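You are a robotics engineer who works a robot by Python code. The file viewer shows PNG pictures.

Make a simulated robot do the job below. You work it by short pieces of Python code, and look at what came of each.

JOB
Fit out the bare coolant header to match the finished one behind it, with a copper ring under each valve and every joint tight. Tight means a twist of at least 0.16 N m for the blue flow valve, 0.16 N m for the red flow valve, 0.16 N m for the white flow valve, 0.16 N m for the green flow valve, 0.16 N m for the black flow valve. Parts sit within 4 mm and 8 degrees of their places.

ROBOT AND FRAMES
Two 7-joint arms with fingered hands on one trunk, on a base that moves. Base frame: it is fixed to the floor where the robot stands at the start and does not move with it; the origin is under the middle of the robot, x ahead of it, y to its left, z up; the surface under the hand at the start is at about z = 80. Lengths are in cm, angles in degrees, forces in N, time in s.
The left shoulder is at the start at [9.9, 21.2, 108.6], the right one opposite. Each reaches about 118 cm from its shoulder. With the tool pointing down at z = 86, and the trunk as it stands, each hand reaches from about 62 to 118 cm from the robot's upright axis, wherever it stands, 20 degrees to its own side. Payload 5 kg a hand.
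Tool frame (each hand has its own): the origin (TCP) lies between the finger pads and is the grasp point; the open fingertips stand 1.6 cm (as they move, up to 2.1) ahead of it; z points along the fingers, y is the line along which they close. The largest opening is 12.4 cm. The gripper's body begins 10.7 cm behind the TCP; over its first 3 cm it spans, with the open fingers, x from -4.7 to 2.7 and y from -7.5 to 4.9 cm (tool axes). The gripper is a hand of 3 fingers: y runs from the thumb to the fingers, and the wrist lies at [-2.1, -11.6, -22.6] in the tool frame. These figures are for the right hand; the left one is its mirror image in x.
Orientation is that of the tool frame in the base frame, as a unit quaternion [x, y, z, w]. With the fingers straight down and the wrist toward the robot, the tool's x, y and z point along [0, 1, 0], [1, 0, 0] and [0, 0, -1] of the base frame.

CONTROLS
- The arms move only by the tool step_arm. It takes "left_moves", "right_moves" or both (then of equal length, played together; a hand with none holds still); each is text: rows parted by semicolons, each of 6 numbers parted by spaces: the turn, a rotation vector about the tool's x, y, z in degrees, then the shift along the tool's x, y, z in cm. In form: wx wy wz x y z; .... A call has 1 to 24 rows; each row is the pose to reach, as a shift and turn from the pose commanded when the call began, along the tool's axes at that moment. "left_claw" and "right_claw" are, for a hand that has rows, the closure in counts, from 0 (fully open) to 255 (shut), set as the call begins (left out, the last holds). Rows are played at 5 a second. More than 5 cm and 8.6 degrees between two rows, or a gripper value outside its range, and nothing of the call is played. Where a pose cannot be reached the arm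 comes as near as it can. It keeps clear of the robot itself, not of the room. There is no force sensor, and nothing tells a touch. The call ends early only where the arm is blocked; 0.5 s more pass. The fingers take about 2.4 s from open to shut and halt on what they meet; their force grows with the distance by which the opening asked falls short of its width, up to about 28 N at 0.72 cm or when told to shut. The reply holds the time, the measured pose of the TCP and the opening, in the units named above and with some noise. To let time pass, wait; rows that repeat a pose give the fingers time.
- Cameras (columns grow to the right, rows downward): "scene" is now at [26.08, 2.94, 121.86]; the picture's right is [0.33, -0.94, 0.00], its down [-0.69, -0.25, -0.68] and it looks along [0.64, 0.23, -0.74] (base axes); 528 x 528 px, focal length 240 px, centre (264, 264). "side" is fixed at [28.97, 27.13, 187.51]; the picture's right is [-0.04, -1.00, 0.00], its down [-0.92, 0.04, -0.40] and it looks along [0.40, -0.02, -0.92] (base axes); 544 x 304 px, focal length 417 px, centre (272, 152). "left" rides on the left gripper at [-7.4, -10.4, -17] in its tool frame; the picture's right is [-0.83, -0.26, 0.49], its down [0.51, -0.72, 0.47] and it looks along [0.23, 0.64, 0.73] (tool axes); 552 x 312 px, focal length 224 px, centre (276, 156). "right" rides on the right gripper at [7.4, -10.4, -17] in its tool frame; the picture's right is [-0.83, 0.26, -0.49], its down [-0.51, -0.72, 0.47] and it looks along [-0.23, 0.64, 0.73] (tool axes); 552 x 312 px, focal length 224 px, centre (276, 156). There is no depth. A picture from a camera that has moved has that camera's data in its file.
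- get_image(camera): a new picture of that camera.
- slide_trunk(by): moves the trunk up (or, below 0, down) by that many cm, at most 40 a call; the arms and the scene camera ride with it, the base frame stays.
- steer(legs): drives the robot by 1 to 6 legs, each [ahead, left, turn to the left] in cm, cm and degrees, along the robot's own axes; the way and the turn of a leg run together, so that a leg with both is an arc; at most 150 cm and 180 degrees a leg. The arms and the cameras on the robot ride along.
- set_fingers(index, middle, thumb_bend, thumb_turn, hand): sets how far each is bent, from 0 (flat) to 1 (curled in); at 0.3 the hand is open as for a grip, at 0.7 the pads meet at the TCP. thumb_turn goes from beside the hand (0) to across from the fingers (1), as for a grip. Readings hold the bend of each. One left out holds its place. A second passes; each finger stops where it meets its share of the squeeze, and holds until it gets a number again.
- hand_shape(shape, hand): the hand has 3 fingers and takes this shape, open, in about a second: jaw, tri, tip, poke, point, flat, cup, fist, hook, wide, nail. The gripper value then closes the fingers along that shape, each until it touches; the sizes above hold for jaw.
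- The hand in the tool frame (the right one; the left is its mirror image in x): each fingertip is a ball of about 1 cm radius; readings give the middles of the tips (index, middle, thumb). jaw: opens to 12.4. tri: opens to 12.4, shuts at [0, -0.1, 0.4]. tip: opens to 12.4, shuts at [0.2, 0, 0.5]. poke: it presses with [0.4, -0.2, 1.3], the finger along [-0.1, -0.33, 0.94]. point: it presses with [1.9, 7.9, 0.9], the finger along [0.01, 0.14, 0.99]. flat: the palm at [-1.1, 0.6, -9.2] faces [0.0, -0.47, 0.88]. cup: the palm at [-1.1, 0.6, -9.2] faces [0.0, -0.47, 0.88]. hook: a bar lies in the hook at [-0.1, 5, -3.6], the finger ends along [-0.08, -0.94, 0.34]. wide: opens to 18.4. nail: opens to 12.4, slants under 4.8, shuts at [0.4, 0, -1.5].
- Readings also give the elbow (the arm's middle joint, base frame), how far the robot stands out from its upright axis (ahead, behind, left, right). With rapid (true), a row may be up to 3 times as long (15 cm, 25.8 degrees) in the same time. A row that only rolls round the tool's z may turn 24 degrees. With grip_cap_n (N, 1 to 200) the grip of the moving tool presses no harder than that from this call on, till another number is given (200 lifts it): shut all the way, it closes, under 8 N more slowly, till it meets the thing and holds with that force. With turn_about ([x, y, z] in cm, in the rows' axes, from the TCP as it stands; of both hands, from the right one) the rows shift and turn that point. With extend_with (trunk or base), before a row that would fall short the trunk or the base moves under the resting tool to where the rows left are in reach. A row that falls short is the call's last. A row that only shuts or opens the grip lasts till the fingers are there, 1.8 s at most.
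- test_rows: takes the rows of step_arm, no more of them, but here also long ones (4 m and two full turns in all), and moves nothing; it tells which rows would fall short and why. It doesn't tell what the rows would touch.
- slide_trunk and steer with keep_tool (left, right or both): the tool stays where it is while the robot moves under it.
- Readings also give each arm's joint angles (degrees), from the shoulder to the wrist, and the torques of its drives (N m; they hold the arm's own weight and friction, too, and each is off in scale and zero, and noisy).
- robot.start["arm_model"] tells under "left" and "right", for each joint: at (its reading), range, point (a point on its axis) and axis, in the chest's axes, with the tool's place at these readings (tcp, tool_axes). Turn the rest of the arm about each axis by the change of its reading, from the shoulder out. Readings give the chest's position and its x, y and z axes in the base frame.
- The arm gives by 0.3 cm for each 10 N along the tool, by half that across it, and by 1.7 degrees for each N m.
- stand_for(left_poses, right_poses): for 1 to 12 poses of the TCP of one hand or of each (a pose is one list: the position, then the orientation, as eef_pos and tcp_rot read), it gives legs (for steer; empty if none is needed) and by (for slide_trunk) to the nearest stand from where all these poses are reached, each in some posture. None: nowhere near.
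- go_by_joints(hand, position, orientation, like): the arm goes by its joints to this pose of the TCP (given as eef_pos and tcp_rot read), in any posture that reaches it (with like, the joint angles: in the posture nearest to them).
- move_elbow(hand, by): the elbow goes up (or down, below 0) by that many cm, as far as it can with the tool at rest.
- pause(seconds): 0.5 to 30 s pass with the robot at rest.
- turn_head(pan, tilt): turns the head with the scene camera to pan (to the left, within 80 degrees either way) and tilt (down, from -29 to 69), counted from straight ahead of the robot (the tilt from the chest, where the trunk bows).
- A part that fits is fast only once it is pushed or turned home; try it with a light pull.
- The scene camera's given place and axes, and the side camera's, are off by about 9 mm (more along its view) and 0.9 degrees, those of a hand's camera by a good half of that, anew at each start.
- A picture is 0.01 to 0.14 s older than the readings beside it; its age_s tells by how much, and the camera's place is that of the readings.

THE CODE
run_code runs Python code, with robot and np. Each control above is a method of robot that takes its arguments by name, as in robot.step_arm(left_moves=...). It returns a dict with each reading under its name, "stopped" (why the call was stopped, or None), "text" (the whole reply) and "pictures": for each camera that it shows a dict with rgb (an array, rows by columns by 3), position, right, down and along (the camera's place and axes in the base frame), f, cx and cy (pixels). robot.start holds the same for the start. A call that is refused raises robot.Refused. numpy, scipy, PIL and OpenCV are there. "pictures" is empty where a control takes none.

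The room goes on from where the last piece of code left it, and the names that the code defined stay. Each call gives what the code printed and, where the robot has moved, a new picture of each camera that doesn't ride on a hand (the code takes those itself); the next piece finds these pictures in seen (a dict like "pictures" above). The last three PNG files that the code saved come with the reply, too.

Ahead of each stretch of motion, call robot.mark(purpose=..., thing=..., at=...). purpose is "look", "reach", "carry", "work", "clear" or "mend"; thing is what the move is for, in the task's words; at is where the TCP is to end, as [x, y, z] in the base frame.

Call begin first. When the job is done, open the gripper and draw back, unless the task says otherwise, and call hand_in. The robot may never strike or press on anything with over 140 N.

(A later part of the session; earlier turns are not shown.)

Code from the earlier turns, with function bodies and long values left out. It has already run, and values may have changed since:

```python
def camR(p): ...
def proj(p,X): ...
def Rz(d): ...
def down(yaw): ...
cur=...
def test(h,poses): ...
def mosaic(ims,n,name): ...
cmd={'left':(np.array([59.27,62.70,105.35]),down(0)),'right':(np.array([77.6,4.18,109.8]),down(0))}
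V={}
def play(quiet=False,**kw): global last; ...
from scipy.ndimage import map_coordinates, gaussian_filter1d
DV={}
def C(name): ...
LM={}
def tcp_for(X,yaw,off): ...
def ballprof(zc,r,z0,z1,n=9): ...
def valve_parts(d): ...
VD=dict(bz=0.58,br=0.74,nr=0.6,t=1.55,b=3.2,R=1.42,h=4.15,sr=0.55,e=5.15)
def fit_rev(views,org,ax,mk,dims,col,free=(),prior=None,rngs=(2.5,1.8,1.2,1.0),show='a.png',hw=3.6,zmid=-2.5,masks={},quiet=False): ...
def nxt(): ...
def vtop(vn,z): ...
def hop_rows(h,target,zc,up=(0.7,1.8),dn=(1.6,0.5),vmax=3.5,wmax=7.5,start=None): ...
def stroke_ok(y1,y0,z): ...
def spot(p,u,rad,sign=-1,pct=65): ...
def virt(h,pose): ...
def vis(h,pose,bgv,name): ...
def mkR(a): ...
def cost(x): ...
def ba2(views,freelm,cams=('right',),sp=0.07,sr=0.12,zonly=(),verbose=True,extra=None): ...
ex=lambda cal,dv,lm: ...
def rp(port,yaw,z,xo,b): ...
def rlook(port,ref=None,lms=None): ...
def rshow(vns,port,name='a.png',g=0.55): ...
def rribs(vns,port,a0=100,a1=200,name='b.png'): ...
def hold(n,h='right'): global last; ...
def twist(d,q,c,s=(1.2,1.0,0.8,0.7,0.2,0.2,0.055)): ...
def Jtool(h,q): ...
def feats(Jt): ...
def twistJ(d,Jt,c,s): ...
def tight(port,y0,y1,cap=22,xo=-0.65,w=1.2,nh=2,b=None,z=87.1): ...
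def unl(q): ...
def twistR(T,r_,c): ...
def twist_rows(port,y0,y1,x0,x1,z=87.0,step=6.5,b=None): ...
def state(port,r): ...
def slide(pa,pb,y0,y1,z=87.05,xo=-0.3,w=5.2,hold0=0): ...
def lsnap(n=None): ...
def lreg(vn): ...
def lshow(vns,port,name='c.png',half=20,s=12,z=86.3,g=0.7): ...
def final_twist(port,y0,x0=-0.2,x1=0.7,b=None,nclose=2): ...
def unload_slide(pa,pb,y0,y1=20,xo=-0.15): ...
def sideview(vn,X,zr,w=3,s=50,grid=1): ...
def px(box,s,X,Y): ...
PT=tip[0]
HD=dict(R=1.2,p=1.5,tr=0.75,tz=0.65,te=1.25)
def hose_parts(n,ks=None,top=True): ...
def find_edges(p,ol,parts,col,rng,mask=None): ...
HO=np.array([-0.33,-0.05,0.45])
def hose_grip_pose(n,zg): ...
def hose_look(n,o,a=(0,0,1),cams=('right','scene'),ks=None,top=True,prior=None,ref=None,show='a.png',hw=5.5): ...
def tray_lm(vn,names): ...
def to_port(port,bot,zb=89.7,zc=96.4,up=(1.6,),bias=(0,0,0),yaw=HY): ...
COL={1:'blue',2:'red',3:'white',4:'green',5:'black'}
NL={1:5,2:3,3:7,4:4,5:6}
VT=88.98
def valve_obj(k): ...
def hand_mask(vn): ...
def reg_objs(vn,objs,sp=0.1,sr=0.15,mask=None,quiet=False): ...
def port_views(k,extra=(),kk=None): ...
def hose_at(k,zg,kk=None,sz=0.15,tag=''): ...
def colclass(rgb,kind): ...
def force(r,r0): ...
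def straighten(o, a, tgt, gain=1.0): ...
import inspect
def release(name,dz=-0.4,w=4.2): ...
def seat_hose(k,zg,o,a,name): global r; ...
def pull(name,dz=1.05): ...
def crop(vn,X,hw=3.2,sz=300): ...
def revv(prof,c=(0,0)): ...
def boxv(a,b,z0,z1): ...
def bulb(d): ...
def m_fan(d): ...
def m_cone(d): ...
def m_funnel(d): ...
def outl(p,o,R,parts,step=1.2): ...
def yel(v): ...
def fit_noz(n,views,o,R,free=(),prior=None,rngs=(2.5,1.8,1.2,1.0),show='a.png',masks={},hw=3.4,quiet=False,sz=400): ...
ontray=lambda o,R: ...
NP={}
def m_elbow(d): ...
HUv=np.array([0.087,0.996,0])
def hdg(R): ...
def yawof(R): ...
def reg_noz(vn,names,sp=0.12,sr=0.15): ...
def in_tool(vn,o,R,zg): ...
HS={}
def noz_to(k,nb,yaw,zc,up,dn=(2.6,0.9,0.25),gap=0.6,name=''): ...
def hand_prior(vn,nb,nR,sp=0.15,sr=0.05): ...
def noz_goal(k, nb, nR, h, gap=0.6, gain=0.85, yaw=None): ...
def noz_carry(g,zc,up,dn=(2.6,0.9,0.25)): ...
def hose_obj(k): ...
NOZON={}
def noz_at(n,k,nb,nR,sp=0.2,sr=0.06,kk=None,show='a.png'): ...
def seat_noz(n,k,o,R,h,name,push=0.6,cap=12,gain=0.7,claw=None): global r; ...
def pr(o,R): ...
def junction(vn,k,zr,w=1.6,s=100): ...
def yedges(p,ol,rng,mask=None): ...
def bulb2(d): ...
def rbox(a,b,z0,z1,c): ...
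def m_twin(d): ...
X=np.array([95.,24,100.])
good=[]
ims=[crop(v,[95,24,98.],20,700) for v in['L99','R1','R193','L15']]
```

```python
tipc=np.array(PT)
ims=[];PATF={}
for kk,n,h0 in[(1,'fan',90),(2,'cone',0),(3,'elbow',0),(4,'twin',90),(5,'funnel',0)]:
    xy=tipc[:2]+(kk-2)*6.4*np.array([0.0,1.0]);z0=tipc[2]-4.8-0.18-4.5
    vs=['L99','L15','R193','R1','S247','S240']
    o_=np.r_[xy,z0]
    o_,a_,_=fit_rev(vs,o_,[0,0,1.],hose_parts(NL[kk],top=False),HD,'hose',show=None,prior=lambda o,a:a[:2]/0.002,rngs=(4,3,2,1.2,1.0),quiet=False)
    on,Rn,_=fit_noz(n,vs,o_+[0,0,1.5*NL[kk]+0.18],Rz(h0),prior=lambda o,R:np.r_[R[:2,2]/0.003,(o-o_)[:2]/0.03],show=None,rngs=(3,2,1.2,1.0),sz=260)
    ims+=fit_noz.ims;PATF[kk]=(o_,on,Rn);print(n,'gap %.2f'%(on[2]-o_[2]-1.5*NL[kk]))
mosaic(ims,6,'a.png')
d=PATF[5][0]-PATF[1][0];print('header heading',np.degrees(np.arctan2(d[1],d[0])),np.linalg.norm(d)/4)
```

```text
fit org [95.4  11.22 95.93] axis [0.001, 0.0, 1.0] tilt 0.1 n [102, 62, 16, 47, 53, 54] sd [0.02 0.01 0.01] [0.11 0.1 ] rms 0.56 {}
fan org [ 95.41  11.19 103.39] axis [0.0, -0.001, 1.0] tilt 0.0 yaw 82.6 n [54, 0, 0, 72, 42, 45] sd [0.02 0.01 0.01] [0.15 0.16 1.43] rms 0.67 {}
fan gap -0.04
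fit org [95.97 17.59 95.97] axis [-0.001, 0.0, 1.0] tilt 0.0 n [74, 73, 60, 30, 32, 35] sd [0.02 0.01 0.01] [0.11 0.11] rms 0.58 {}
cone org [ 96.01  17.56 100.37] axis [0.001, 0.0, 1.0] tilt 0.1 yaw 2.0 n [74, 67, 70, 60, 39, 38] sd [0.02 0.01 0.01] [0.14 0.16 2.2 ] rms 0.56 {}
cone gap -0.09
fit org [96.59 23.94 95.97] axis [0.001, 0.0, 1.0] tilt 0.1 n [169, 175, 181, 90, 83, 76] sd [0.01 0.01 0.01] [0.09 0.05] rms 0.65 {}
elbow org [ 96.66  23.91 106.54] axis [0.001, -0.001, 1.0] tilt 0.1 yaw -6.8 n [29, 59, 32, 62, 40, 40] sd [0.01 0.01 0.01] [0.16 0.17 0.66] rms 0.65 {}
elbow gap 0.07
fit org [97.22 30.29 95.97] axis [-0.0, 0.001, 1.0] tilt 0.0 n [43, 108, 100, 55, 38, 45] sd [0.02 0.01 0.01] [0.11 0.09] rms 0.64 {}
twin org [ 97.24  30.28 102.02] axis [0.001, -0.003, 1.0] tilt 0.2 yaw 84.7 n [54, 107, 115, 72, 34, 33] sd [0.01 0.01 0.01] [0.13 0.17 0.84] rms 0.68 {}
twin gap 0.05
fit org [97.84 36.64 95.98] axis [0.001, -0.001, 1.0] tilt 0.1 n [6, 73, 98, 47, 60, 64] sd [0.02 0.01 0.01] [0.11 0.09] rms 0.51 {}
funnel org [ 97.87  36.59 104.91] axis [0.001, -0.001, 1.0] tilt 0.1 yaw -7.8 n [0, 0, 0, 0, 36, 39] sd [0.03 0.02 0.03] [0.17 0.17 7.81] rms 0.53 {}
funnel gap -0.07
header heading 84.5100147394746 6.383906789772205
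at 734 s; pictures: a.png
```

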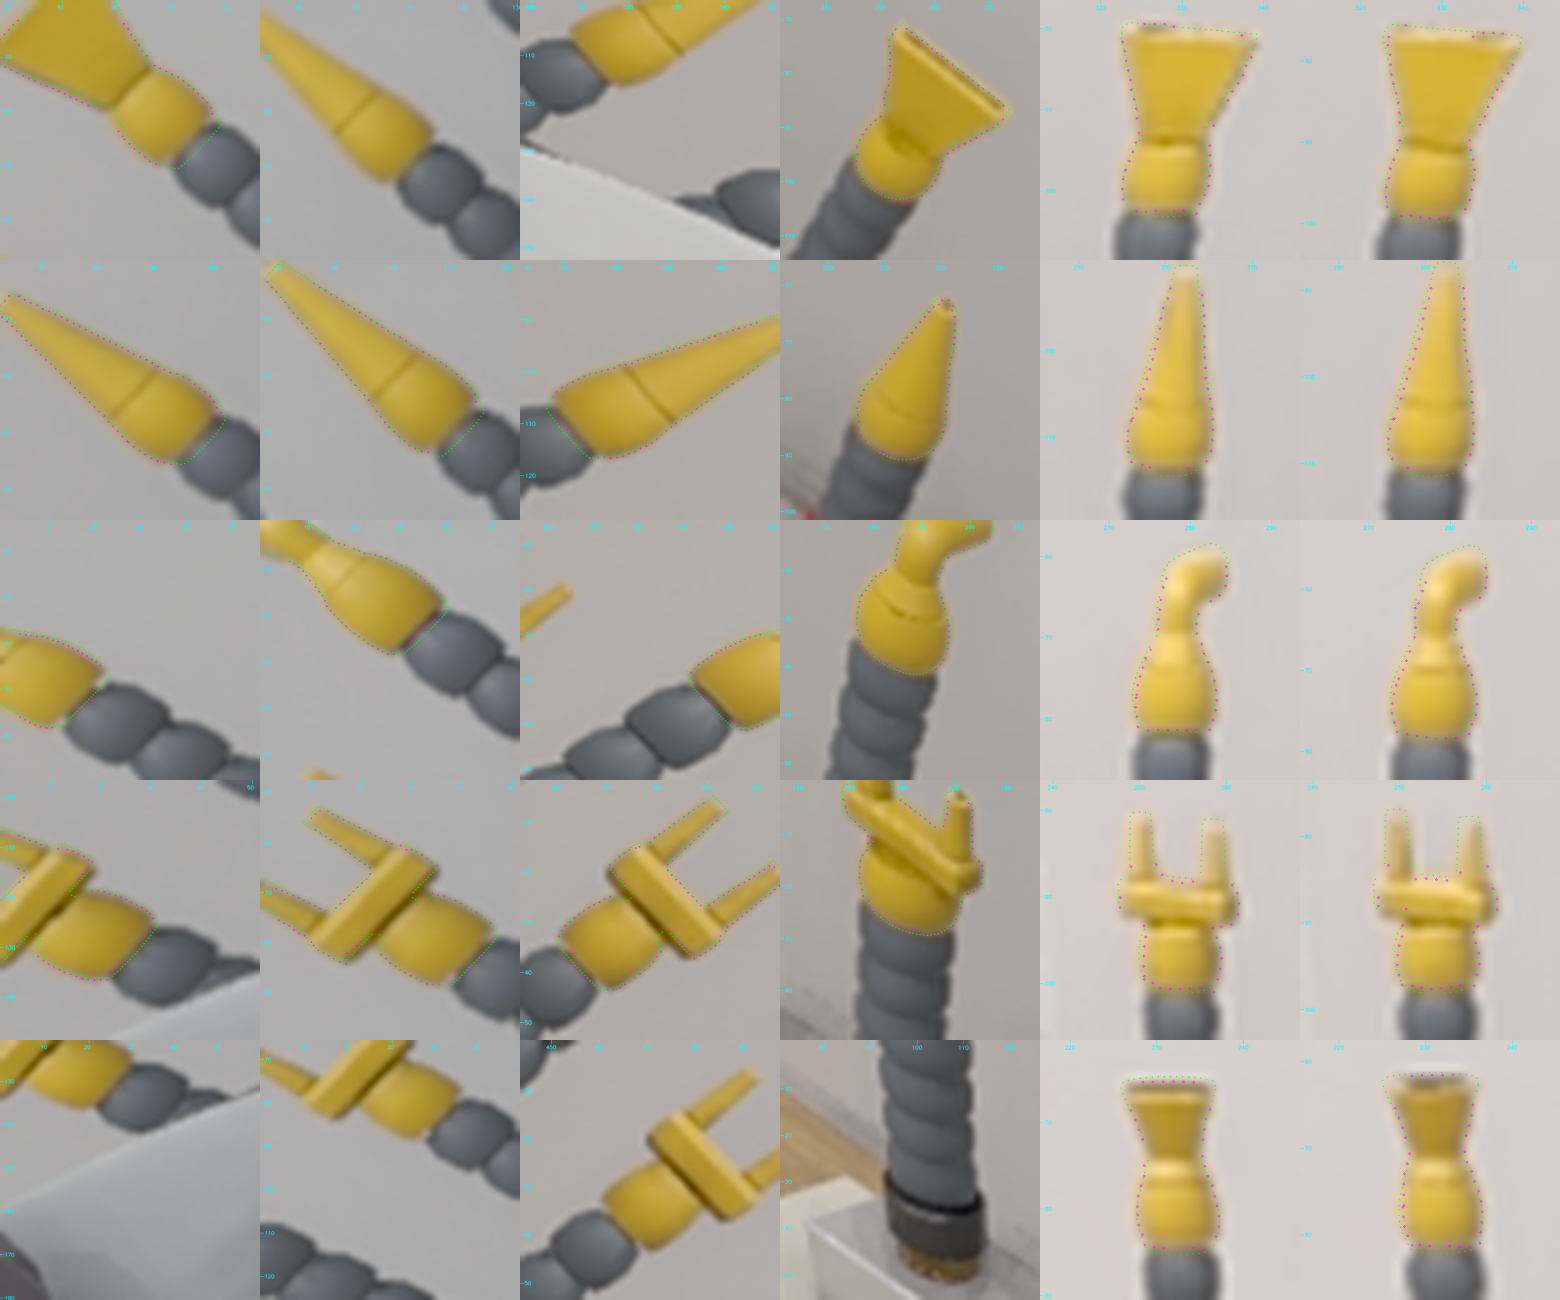

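```python
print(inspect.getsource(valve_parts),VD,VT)
def vparts(d): 
    P=valve_parts(VD)[:3];return [('none',ballprof(-0.5,1.2,-1.25,0.25,7)),P[2]]
ims=[]
for kk in range(1,6):
    o_=PATF[kk][0];vs=['L99','L15','R193','R1','S247','S240']
    ov,av,_=fit_rev(vs,o_+[0,0,1.26],[0,0,1.],vparts,{},COL[kk],show='a.png' if kk==4 else None,prior=lambda o,a:np.r_[a[:2]/0.002,(o-o_)[:2]/0.05],rngs=(2.5,1.8,1.2,1.0),quiet=True)
    vs=['L247','S247','L240','S240']+{1:['R255','R254'],2:['R228','R229'],3:['R233'],4:['R237','R238','R247'],5:['R247']}[kk]
    om,am,_=fit_rev(vs,np.r_[LM['p%d'%kk][:2],VT],[0,0,1.],vparts,{},COL[kk],show=None,prior=lambda o,a:a[:2]/0.002,quiet=True)
    oh,ah,_=fit_rev(vs,*HS[kk],hose_parts(NL[kk],top=False),HD,'hose',show='b.png' if kk==4 else None,quiet=True,hw=6,zmid=2)
    print(kk,'pattern hose-valve %.2f'%(o_[2]-ov[2]),' mine %.2f'%(oh[2]-om[2]),om[2],oh[2],ah)
for vs in (['R251','R254','R255','S247','L247'],['R257','R256','L257','S249']): fit_noz('fan',vs,*NOZON[1][1:],show=None,rngs=(1.8,1.2,1.0))
```

```text
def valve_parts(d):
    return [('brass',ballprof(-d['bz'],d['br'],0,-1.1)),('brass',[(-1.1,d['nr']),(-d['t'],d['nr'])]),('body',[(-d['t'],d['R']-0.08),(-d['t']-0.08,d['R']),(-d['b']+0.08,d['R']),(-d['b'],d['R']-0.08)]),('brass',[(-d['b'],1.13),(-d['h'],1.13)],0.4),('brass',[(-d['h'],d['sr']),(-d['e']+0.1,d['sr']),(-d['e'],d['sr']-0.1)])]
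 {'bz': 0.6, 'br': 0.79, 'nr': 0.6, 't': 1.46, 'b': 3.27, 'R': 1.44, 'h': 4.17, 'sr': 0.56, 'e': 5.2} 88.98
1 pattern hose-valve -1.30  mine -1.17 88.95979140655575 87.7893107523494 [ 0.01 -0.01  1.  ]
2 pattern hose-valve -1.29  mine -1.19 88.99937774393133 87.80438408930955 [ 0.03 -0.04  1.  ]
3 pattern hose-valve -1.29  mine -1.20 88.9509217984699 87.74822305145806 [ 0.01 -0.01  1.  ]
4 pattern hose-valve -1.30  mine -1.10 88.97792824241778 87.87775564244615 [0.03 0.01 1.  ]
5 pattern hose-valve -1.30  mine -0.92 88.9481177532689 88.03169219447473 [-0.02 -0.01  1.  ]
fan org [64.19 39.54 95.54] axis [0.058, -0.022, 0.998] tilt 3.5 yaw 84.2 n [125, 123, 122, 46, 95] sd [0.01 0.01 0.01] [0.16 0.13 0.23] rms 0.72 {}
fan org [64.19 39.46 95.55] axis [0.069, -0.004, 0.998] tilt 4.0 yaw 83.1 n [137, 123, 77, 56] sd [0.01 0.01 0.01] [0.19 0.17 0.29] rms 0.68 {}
at 734 s; pictures: a.png, b.png
```

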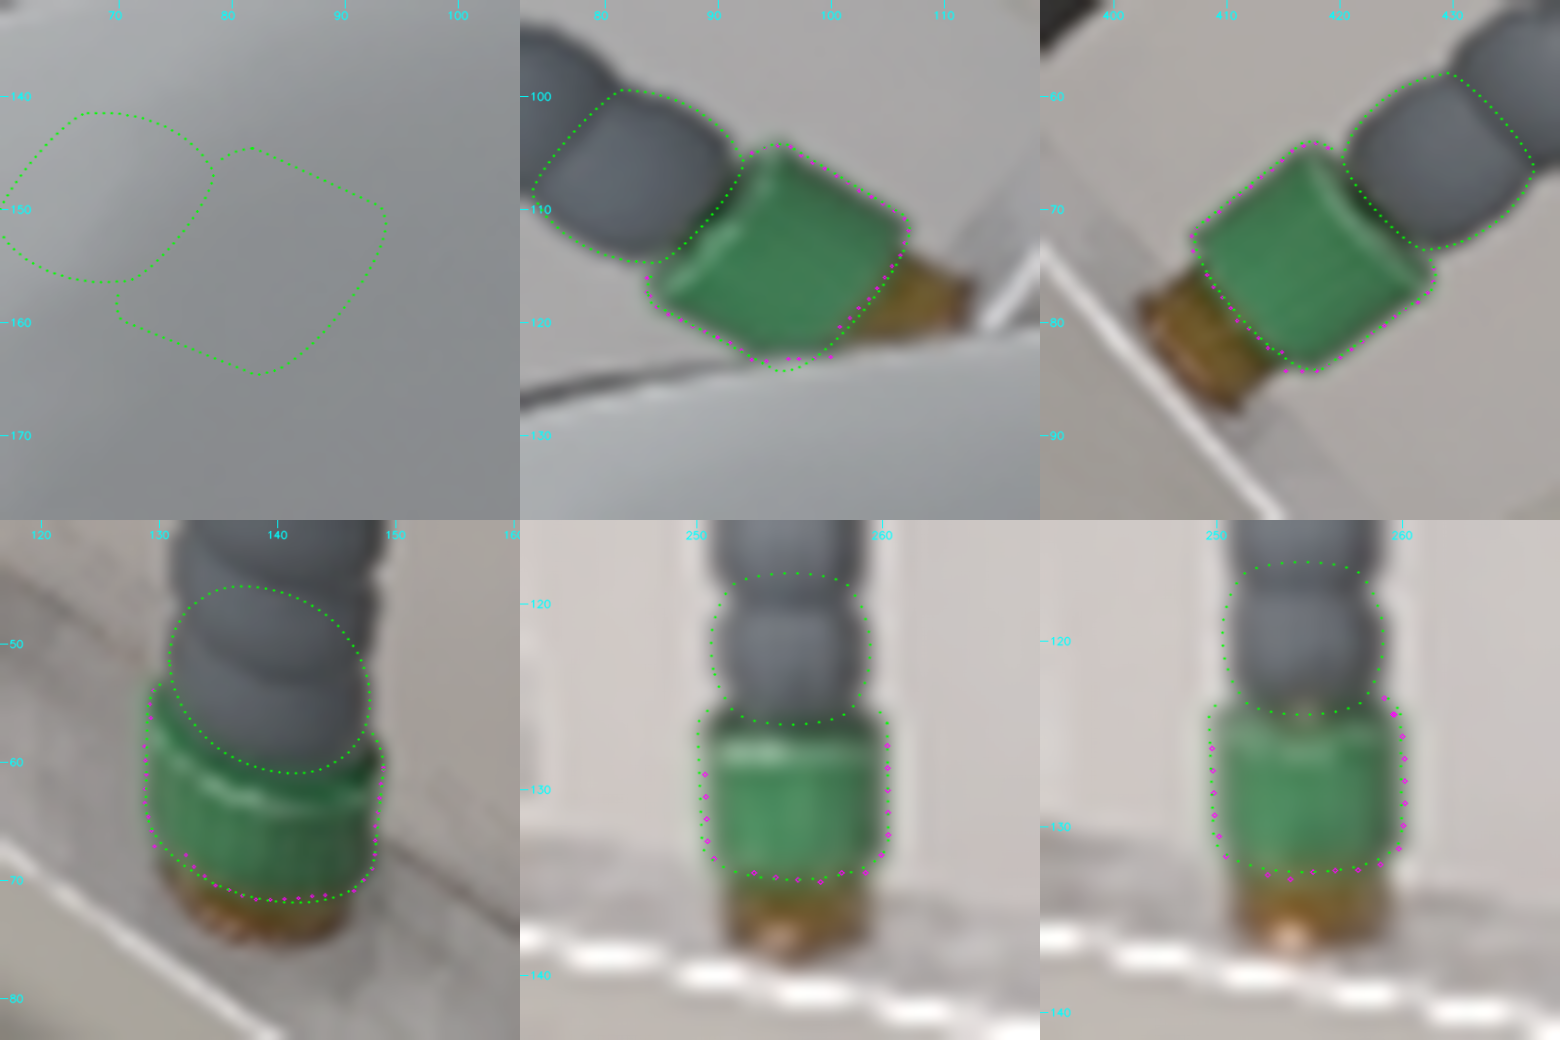

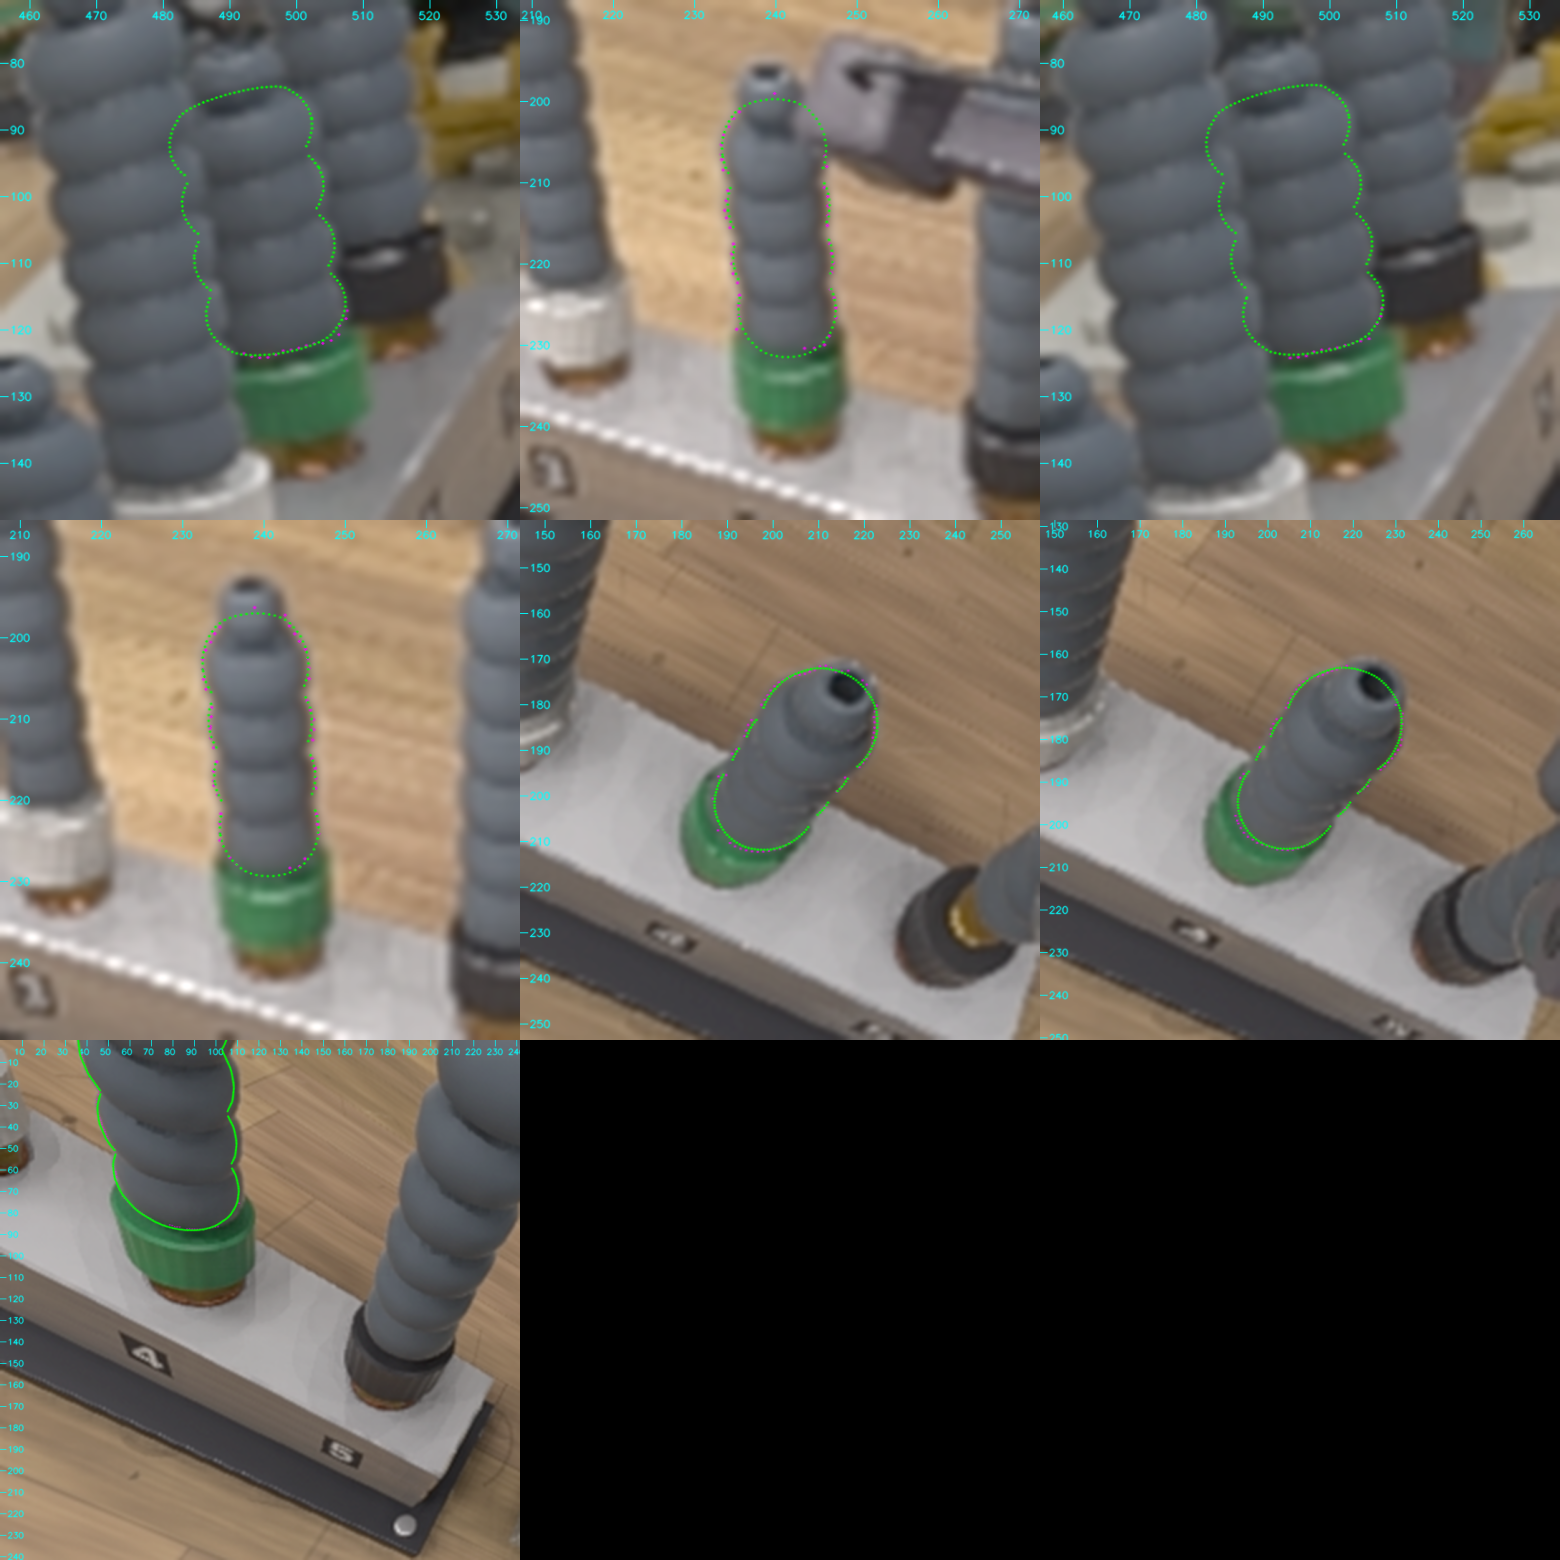

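```python
SEAT={k:87.79+1.5*NL[k]+g_ for k,g_ in zip(range(1,6),(-0.04,-0.09,0.05,0.03,-0.05))}
r=release('cone nozzle',dz=-0.3,w=3.8)
of,Rf=NOZON[1][1:]
g=tcp_for(np.r_[of[:2]+Rf[:2,2]*3.0,95.52+2.9],-5,[-0.3,-0.4,0.45]);p,R_=cmd['right'];print(g[0],p)
robot.mark(purpose='mend',thing='fan nozzle: press it fully home',at=np.round(g[0]-[0,0,0.3],1).tolist())
rows=[(p+[0,0,1.2],R_),(p+[0,0,3.4]+0.5*HUv,R_),(g[0]-3.0*HUv+[0,0,-0.2],R_),(g[0]-0.8*HUv,R_),g]
r=play(right=rows);r0=r
nb=np.array([-0.3,-0.55,3.35]);nR=down(-5).T@Rf
o,R,nb,nR=noz_at('fan',1,nb,nR,sp=0.6,sr=0.1)
```

```text
t 735.5 right pos [63.83 33.46 93.59] yaw -5.0 err [0.05 0.02 0.04] [ 0.08  0.08 -0.03] w 3.21 bend [0.59, 0.59, 0.59, 1.0] stop None
    tips [[0.99, 2.68, 0.46], [-1.63, 2.68, 0.51], [-0.06, -2.83, 0.4]] q [144.8, -7.0, -93.1, 93.2, 71.2, -93.3, 104.7] tau [36.32, 7.73, 16.45, -0.85, -0.97, -0.23, 0.14]
[64.83 39.74 98.87] [63.78 33.44 93.55]
t 737.0 right pos [64.7  39.57 98.93] yaw -5.0 err [-0.13 -0.17  0.06] [ 0.01  0.16 -0.03] w 3.72 bend [0.58, 0.58, 0.58, 1.0] stop None
    tips [[0.87, 2.96, 0.53], [-1.61, 2.9, 0.52], [-0.02, -2.99, 0.4]] q [148.6, -14.3, -90.3, 80.4, 74.5, -93.9, 98.5] tau [34.13, 11.18, 16.13, -2.42, -0.91, 0.06, 0.27]
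R259 reg 315 [ 0.11 -0.03 -0.05 -0.36 -0.04 -0.29  0.07] rms 0.66
S259 reg 443 [-0.08 -0.03  0.05 -0.01  0.    0.03 -0.  ] rms 0.48
L259 reg 431 [ 0.12 -0.05  0.07  0.05 -0.12 -0.11 -0.03] rms 0.56
fan org [64.24 39.59 95.48] axis [0.037, -0.031, 0.999] tilt 2.8 yaw 82.5 n [35, 54, 100] sd [0.01 0.02 0.01] [0.37 0.3  0.42] rms 0.61 {}
bottom-hose [-0.04  0.05] to go 0.23 in tool [ 0.05 -0.68  3.42] true-cmd [ 0.09 -0.24  0.03]
at 737 s; pictures: scene, side, a.png
```

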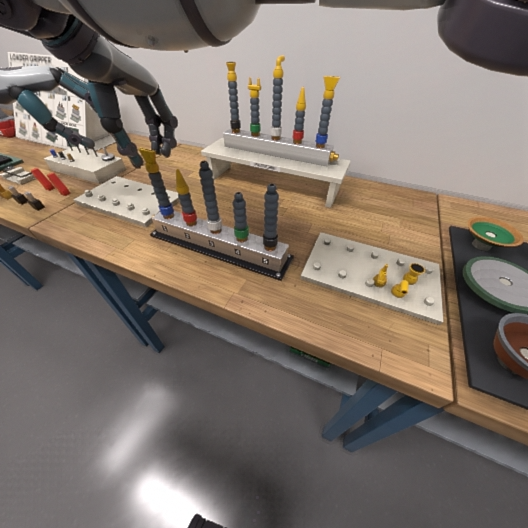

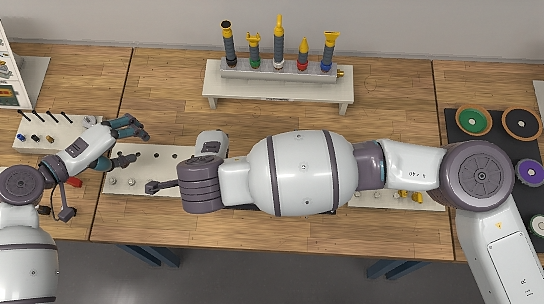

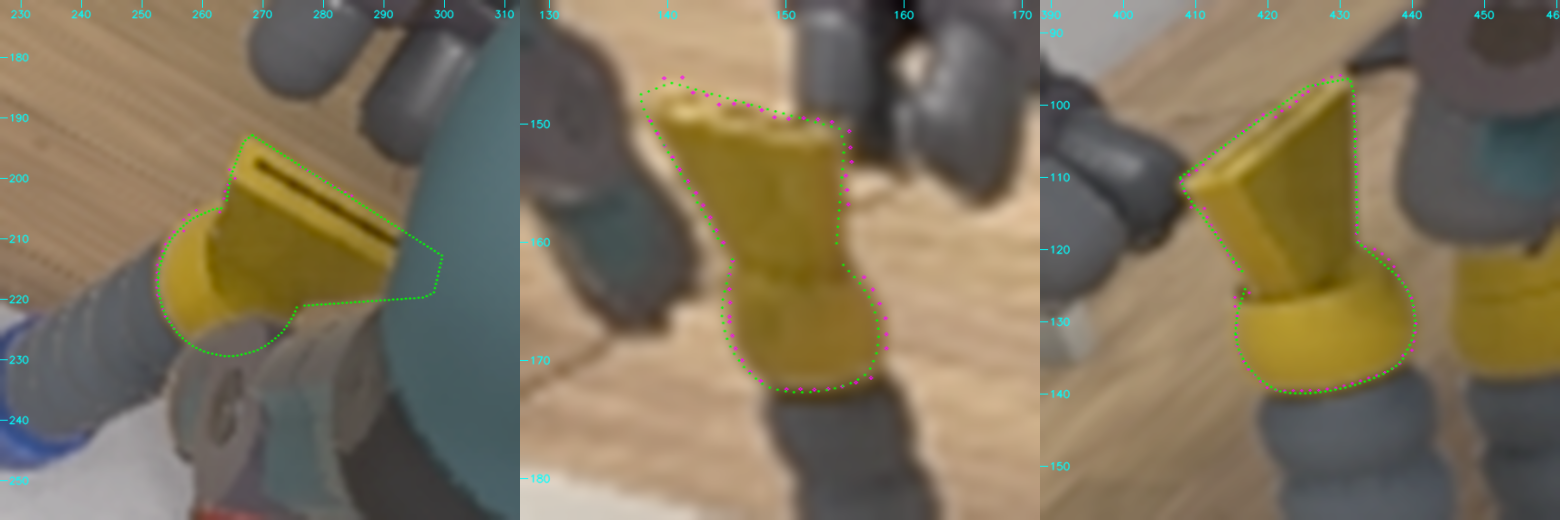

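```python
p,R_=cmd['right'];p1=p+R_@np.array([0.3,-0.28,0])
r=play(right=[(p1,R_)]*4,right_claw=255,grip_cap_n=20);print(force(r,r0))
r=play(right=[(p1+[-0.08,0.04,-0.4],R_),(p1+[-0.12,0.06,-0.8],R_),(p1+[-0.12,0.06,-1.15],R_)]);print(force(r,r0))
o,R,nb2,nR2=noz_at('fan',1,np.array([-0.3,-0.3,3.2]),nR,sp=0.6,sr=0.1)
```

```text
t 738.2 right pos [64.51 39.98 98.87] yaw -5.0 err [-0.07 -0.08  0.  ] [ 0.08  0.08 -0.03] w 0.94 bend [0.67, 0.67, 0.66, 1.0] stop None
    tips [[0.82, 1.21, 0.65], [-1.55, 1.39, 0.52], [0.14, -1.65, 0.42]] q [148.6, -14.8, -90.2, 80.1, 74.4, -94.0, 98.7] tau [34.47, 11.99, 16.85, -2.95, -0.81, 0.02, 0.19]
[-0.5 -0.7 -1.3]
t 739.1 right pos [64.57 40.05 98.46] yaw -5.0 err [ 0.11 -0.07  0.74] [ 0.39 -0.26 -0.03] w 0.36 bend [0.7, 0.7, 0.67, 1.0] stop None
    tips [[0.75, 0.9, 0.44], [-1.49, 0.91, 0.43], [-0.04, -1.4, 0.32]] q [148.2, -14.9, -90.5, 80.3, 73.8, -93.9, 99.2] tau [26.71, 6.2, 11.53, -0.19, 1.11, -0.11, -0.12]
[-1.4 -2.2 11.9]
R260 reg 362 [ 0.14 -0.1  -0.11 -0.28 -0.06 -0.31  0.1 ] rms 0.61
S260 reg 436 [-0.09 -0.02  0.05 -0.01  0.01  0.03  0.  ] rms 0.46
L260 reg 472 [ 0.16 -0.07  0.06  0.09 -0.03 -0.14 -0.04] rms 0.59
fan org [64.3  39.52 95.27] axis [-0.011, 0.025, 1.0] tilt 1.6 yaw 87.4 n [18, 38, 56] sd [0.02 0.03 0.01] [0.44 0.57 1.26] rms 0.52 {}
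bottom-hose [ 0.02 -0.02] to go 0.02 in tool [-0.52 -0.33  3.22] true-cmd [ 0.21 -0.11  0.78]
at 739 s; pictures: scene, side, a.png
```

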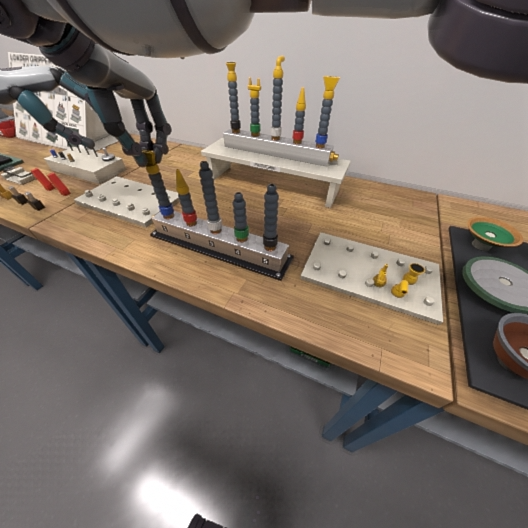

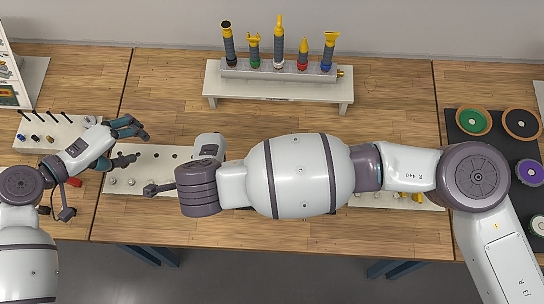

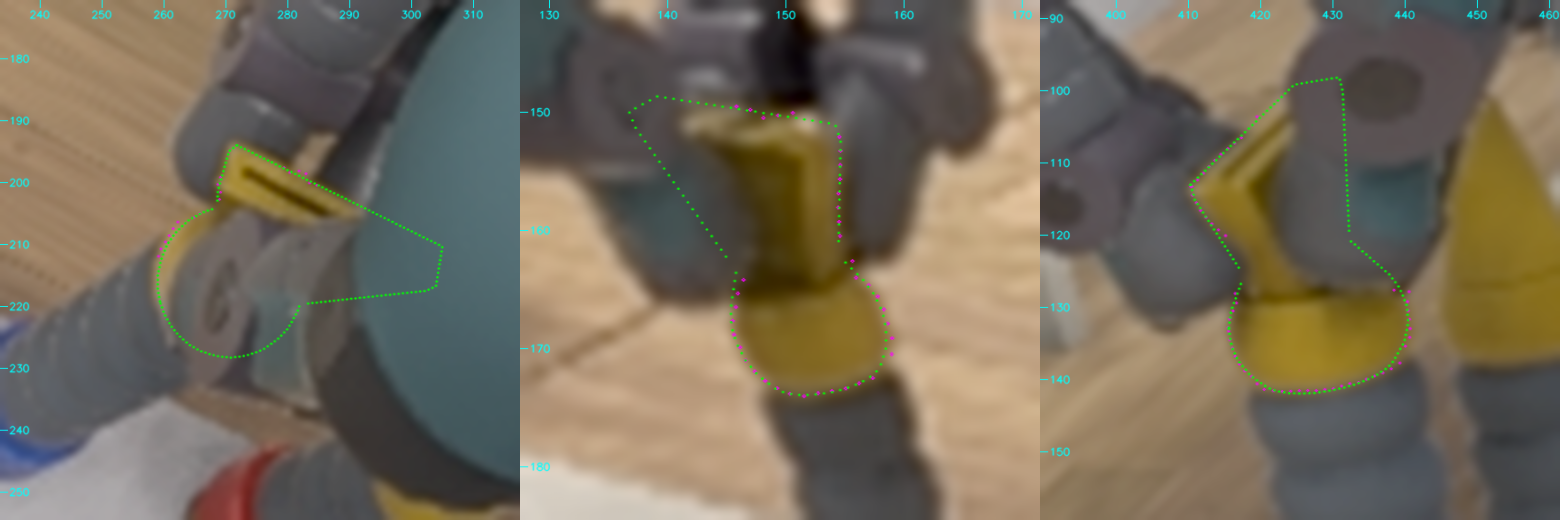

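```python
p,R_=cmd['right']
r=play(right=[(p+[0,-0.04,-0.3],R_),(p+[0,-0.06,-0.55],R_)]);print(force(r,r0))
o,R,nb2,nR2=noz_at('fan',1,nb2,nR2,sp=0.6,sr=0.1)
k=nxt()-1
def hose_z(j,vs,show=None):
    # hose against its own valve, in views registered on the valves only
    for v in vs: reg_objs(v,[valve_obj(i) for i in range(1,6)],quiet=True)
    oh,ah,_=fit_rev(vs,*HS[j],hose_parts(NL[j],top=False),HD,'hose',show=show,quiet=True,hw=6,zmid=2);print(j,vs,oh,ah);return oh
for kk in(259,260,k): hose_z(1,['L%d'%kk,'S%d'%kk])
```

```text
t 739.8 right pos [64.48 40.11 98.36] yaw -5.1 err [0.02 0.05 1.19] [ 0.3  -0.5  -0.11] w 0.44 bend [0.7, 0.7, 0.67, 1.0] stop None
    tips [[0.75, 0.9, 0.44], [-1.56, 0.99, 0.36], [0.02, -1.36, 0.35]] q [148.0, -14.9, -90.5, 80.4, 73.5, -93.8, 99.4] tau [21.42, 4.69, 6.82, 3.65, 2.62, -0.25, -0.49]
[-2.8 -3.2 22.3]
R261 reg 354 [ 0.03 -0.07 -0.04 -0.42 -0.02 -0.35  0.07] rms 0.59
S261 reg 445 [-0.06 -0.    0.05 -0.01  0.03  0.02 -0.01] rms 0.46
L261 reg 482 [ 0.14 -0.    0.    0.12 -0.04 -0.21 -0.04] rms 0.60
fan org [64.28 39.51 95.27] axis [-0.001, 0.023, 1.0] tilt 1.3 yaw 87.3 n [14, 37, 54] sd [0.02 0.03 0.01] [0.45 0.65 1.4 ] rms 0.51 {}
bottom-hose [-0.   -0.02] to go 0.02 in tool [-0.54 -0.36  3.1 ] true-cmd [ 0.2  -0.04  1.2 ]
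1 ['L259', 'S259'] [64.33 39.44 87.78] [-0.    0.01  1.  ]
1 ['L260', 'S260'] [64.33 39.42 87.76] [-0.01  0.01  1.  ]
1 ['L261', 'S261'] [64.32 39.44 87.78] [-0.    0.01  1.  ]
at 740 s; pictures: scene, side, a.png
```

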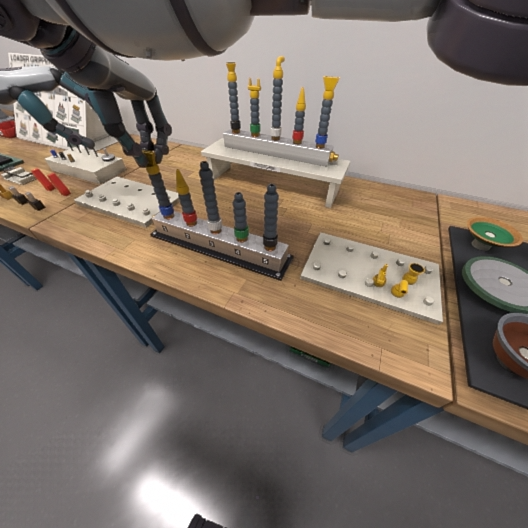

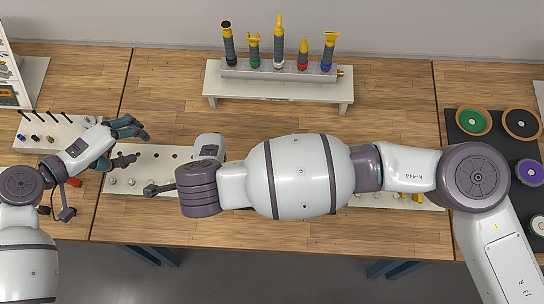

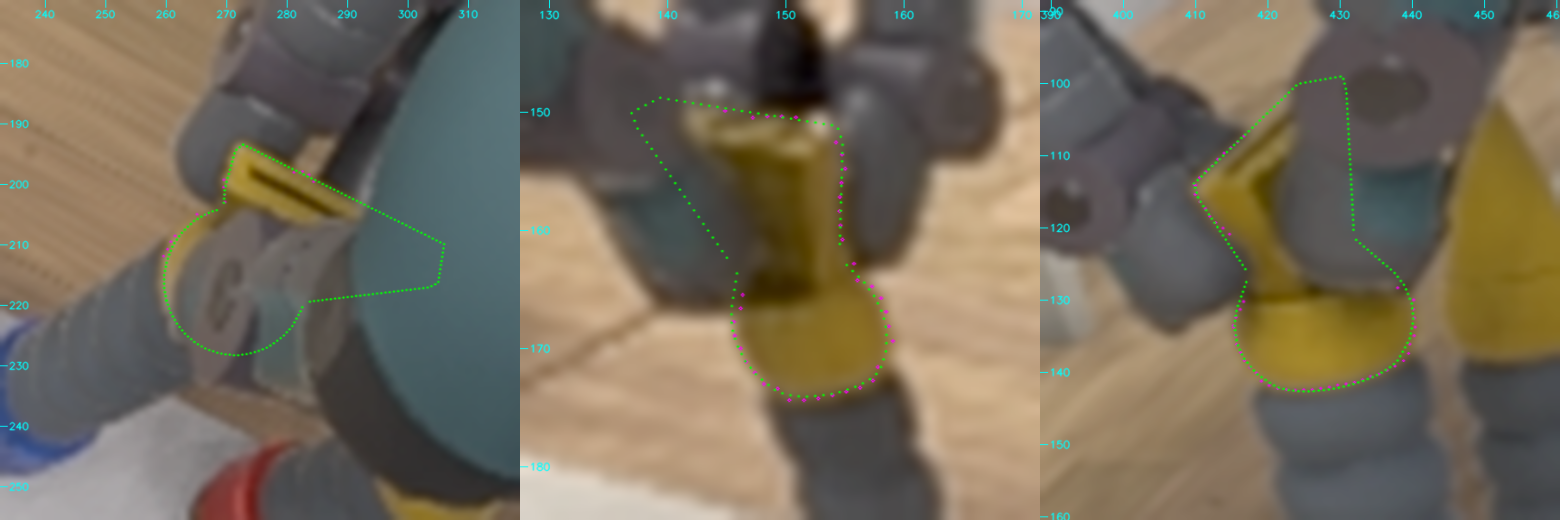

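```python
import matplotlib;matplotlib.use('Agg');import matplotlib.pyplot as plt
```

```text
Traceback (most recent call last):
  File "code267", line 1, in <module>
    import matplotlib;matplotlib.use('Agg');import matplotlib.pyplot as plt
    ^^^^^^^^^^^^^^^^^
ModuleNotFoundError: No module named 'matplotlib'
at 740 s; pictures: none, as the robot has not moved
```

```python
def merid(vn,xy,z0,r,zs,da=(-0.35,-0.18,0,0.18,0.35)):
    p=C(vn);d=p['position'][:2]-xy;a0=np.arctan2(d[1],d[0]);out=[]
    for a in da:
        P=np.c_[np.tile(xy+r*np.array([np.cos(a0+a),np.sin(a0+a)]),(len(zs),1)),z0+zs];u=proj(p,P)
        out.append(np.stack([map_coordinates(p['rgb'][...,c].astype(float),[u[:,1],u[:,0]],order=3) for c in range(3)],1))
    return np.mean(out,0)
def depth(vn,xy,vt,n,col):
    zs=np.arange(-0.6,1.5*n-2.2,0.02);I=merid(vn,xy,vt,0.97,zs).mean(1);g=gaussian_filter1d(I,3,order=1)
    ph=np.angle(np.sum((I-gaussian_filter1d(I,60))[:int(len(zs)*0.02//1.5*75)]*np.exp(-2j*np.pi*zs/1.5)[:int(len(zs)*0.02//1.5*75)]))
    w=[]
    for j in range(n-1):
        m=np.abs(zs-(0.2+1.5*j))<0.45
        if m.sum()>40: w.append(zs[m][np.argmin(g[m])]-1.5*j)
    z2=np.arange(-3.9,-2.7,0.02);J=merid(vn,xy,vt,1.40,z2);gj=np.linalg.norm(gaussian_filter1d(J,3,axis=0,order=1),axis=1);zb=z2[np.argmax(gj)]
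    p=C(vn);el=np.degrees(np.arctan2(p['position'][2]-vt,np.linalg.norm(p['position'][:2]-xy)))
    print(vn,col,'el %.0f'%el,'grooves',np.round(w,2),'valve bottom %.2f'%zb,'diff %.2f'%(np.median(w)-zb))
for vn,kk in[('L99',1),('L99',2),('L15',1),('L15',2),('L15',3),('R193',4),('R193',3),('R1',1),('R1',2),('R1',3),('R1',4),('S240',1),('S240',2),('S240',4)]: depth(vn,PATF[kk][0][:2],97.26,NL[kk],COL[kk])
print()
for vn,kk in[('L261',1),('L259',1),('L240',1),('L240',2),('L261',2),('L240',3),('L240',4),('S240',1),('S261',1),('S240',2),('S240',3),('S240',4),('R247',4)]: depth(vn,LM['p%d'%kk][:2],VT,NL[kk],COL[kk])
```

```text
L99 blue el 11 grooves [0.38 0.34 0.34 0.32] valve bottom -3.30 diff 3.64
L99 red el 11 grooves [0.38 0.34] valve bottom -3.22 diff 3.58
L15 blue el 7 grooves [ 0.36  0.32  0.3  -0.24] valve bottom -3.34 diff 3.65
L15 red el 8 grooves [0.38 0.32] valve bottom -3.38 diff 3.73
L15 white el 8 grooves [0.38 0.32 0.32 0.3  0.3  0.28] valve bottom -3.28 diff 3.59
R193 green el 8 grooves [0.34 0.28 0.26] valve bottom -3.28 diff 3.56
R193 white el 8 grooves [0.34 0.26 0.26 0.26 0.24 0.24] valve bottom -3.32 diff 3.58
R1 blue el 47 grooves [0.04 0.02 0.12 0.1 ] valve bottom -3.42 diff 3.49
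R1 red el 45 grooves [0.18 0.14] valve bottom -3.68 diff 3.84
R1 white el 43 grooves [0.26 0.24 0.26 0.26 0.26 0.3 ] valve bottom -3.38 diff 3.64
R1 green el 40 grooves [0.28 0.32 0.3 ] valve bottom -3.78 diff 4.08
S240 blue el 17 grooves [0.24 0.18 0.18 0.14] valve bottom -3.32 diff 3.50
S240 red el 16 grooves [0.22 0.28] valve bottom -3.28 diff 3.53
S240 green el 15 grooves [0.32 0.28 0.26] valve bottom -3.46 diff 3.74

L261 blue el 34 grooves [0.36 0.34 0.32 0.3 ] valve bottom -3.80 diff 4.13
L259 blue el 34 grooves [0.32 0.34 0.34 0.32] valve bottom -3.32 diff 3.65
L240 blue el 34 grooves [0.34 0.3  0.28 0.28] valve bottom -3.80 diff 4.09
L240 red el 29 grooves [0.32 0.3 ] valve bottom -3.26 diff 3.57
L261 red el 30 grooves [0.32 0.2 ] valve bottom -3.80 diff 4.06
L240 white el 26 grooves [0.34 0.3  0.3  0.3  0.28 0.3 ] valve bottom -3.30 diff 3.60
L240 green el 23 grooves [0.34 0.3  0.3 ] valve bottom -3.78 diff 4.08
S240 blue el 29 grooves [0.36 0.34 0.38 0.38] valve bottom -3.22 diff 3.59
S261 blue el 29 grooves [ 0.26  0.28 -0.02 -0.04] valve bottom -3.80 diff 3.92
S240 red el 32 grooves [0.34 0.34] valve bottom -3.80 diff 4.14
S240 white el 34 grooves [0.28 0.36 0.32 0.36 0.36 0.36] valve bottom -3.28 diff 3.64
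S240 green el 36 grooves [0.26 0.36 0.3 ] valve bottom -3.14 diff 3.44
R247 green el 44 grooves [0.36 0.24 0.26] valve bottom -3.24 diff 3.50
at 740 s; pictures: none, as the robot has not moved
```

```python
r=release('fan nozzle',dz=1.2,w=3.9)
o,R,nb2,nR2=noz_at('fan',1,nb2,nR2,sp=1.0,sr=0.3,show='c.png');NOZON[1]=('fan',o,R)
assert o[2]<95.36 and R[2,2]>np.cos(np.radians(4))
of,Rf=NP['funnel']
g=tcp_for(np.r_[of[:2],81.05+2.3],25,HO);print(g[0])
rows=hop_rows('right',g,103.3,up=(1.2,3.6),dn=(9.0,5.2,2.4,0.7),vmax=4.5)
cur['right']=cmd['right'];tx=test('right',rows);print(len(rows),tx);assert tx.startswith('every')
print(np.array([np.r_[q[0],yawof(q[1])] for q in rows]))
```

```text
t 740.8 right pos [64.36 40.04 98.56] yaw -4.9 err [-0.1  -0.02  0.19] [0.08 0.08 0.06] w 1.81 bend [0.66, 0.66, 0.63, 1.0] stop None
    tips [[0.81, 1.62, 0.45], [-1.59, 1.72, 0.33], [-0.04, -1.99, 0.24]] q [148.4, -14.9, -90.7, 80.3, 74.4, -93.6, 99.2] tau [34.27, 11.51, 16.55, -3.06, -0.96, -0.21, 0.39]
R263 reg 330 [ 0.03 -0.02 -0.03 -0.26 -0.06 -0.22  0.13] rms 0.57
S263 reg 444 [-0.06 -0.01  0.05 -0.04  0.02  0.05 -0.  ] rms 0.46
L263 reg 432 [ 0.04 -0.01 -0.05  0.13 -0.07 -0.19 -0.02] rms 0.55
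fan org [64.32 39.48 95.24] axis [-0.018, 0.024, 1.0] tilt 1.7 yaw 83.7 n [14, 53, 97] sd [0.02 0.03 0.01] [0.43 0.37 0.46] rms 0.71 {}
bottom-hose [ 0.04 -0.05] to go -0.01 in tool [-0.55 -0.14  3.13] true-cmd [ 0.06 -0.03  0.  ]
[ 65.44 -13.24  83.8 ]
21 every row is in reach
right fingertips at the last pose, as now bent (base frame): [[67.4, -11.3, 83.4], [68.5, -13.4, 83.4], [62.9, -14.5, 83.5]]
[[ 64.46  40.06  99.57  -5.  ]
 [ 64.46  40.06 101.97  -5.  ]
 [ 64.5   37.81 103.27  -3.63]
 [ 64.58  33.41 103.3   -1.51]
 [ 64.66  29.   103.3    0.6 ]
 [ 64.74  24.6  103.3    2.71]
 [ 64.82  20.19 103.3    4.82]
 [ 64.91  15.79 103.3    6.94]
 [ 64.99  11.38 103.3    9.05]
 [ 65.07   6.98 103.3   11.16]
 [ 65.15   2.57 103.3   13.27]
 [ 65.23  -1.83 103.3   15.39]
 [ 65.31  -6.24 103.3   17.5 ]
 [ 65.4  -10.64 103.23  19.61]
 [ 65.43 -12.74  99.6   21.73]
 [ 65.44 -13.19  95.22  23.84]
 [ 65.44 -13.24  92.8   25.  ]
 [ 65.44 -13.24  89.    25.  ]
 [ 65.44 -13.24  86.2   25.  ]
 [ 65.44 -13.24  84.5   25.  ]
 [ 65.44 -13.24  83.8   25.  ]]
at 741 s; pictures: scene, side, c.png
```

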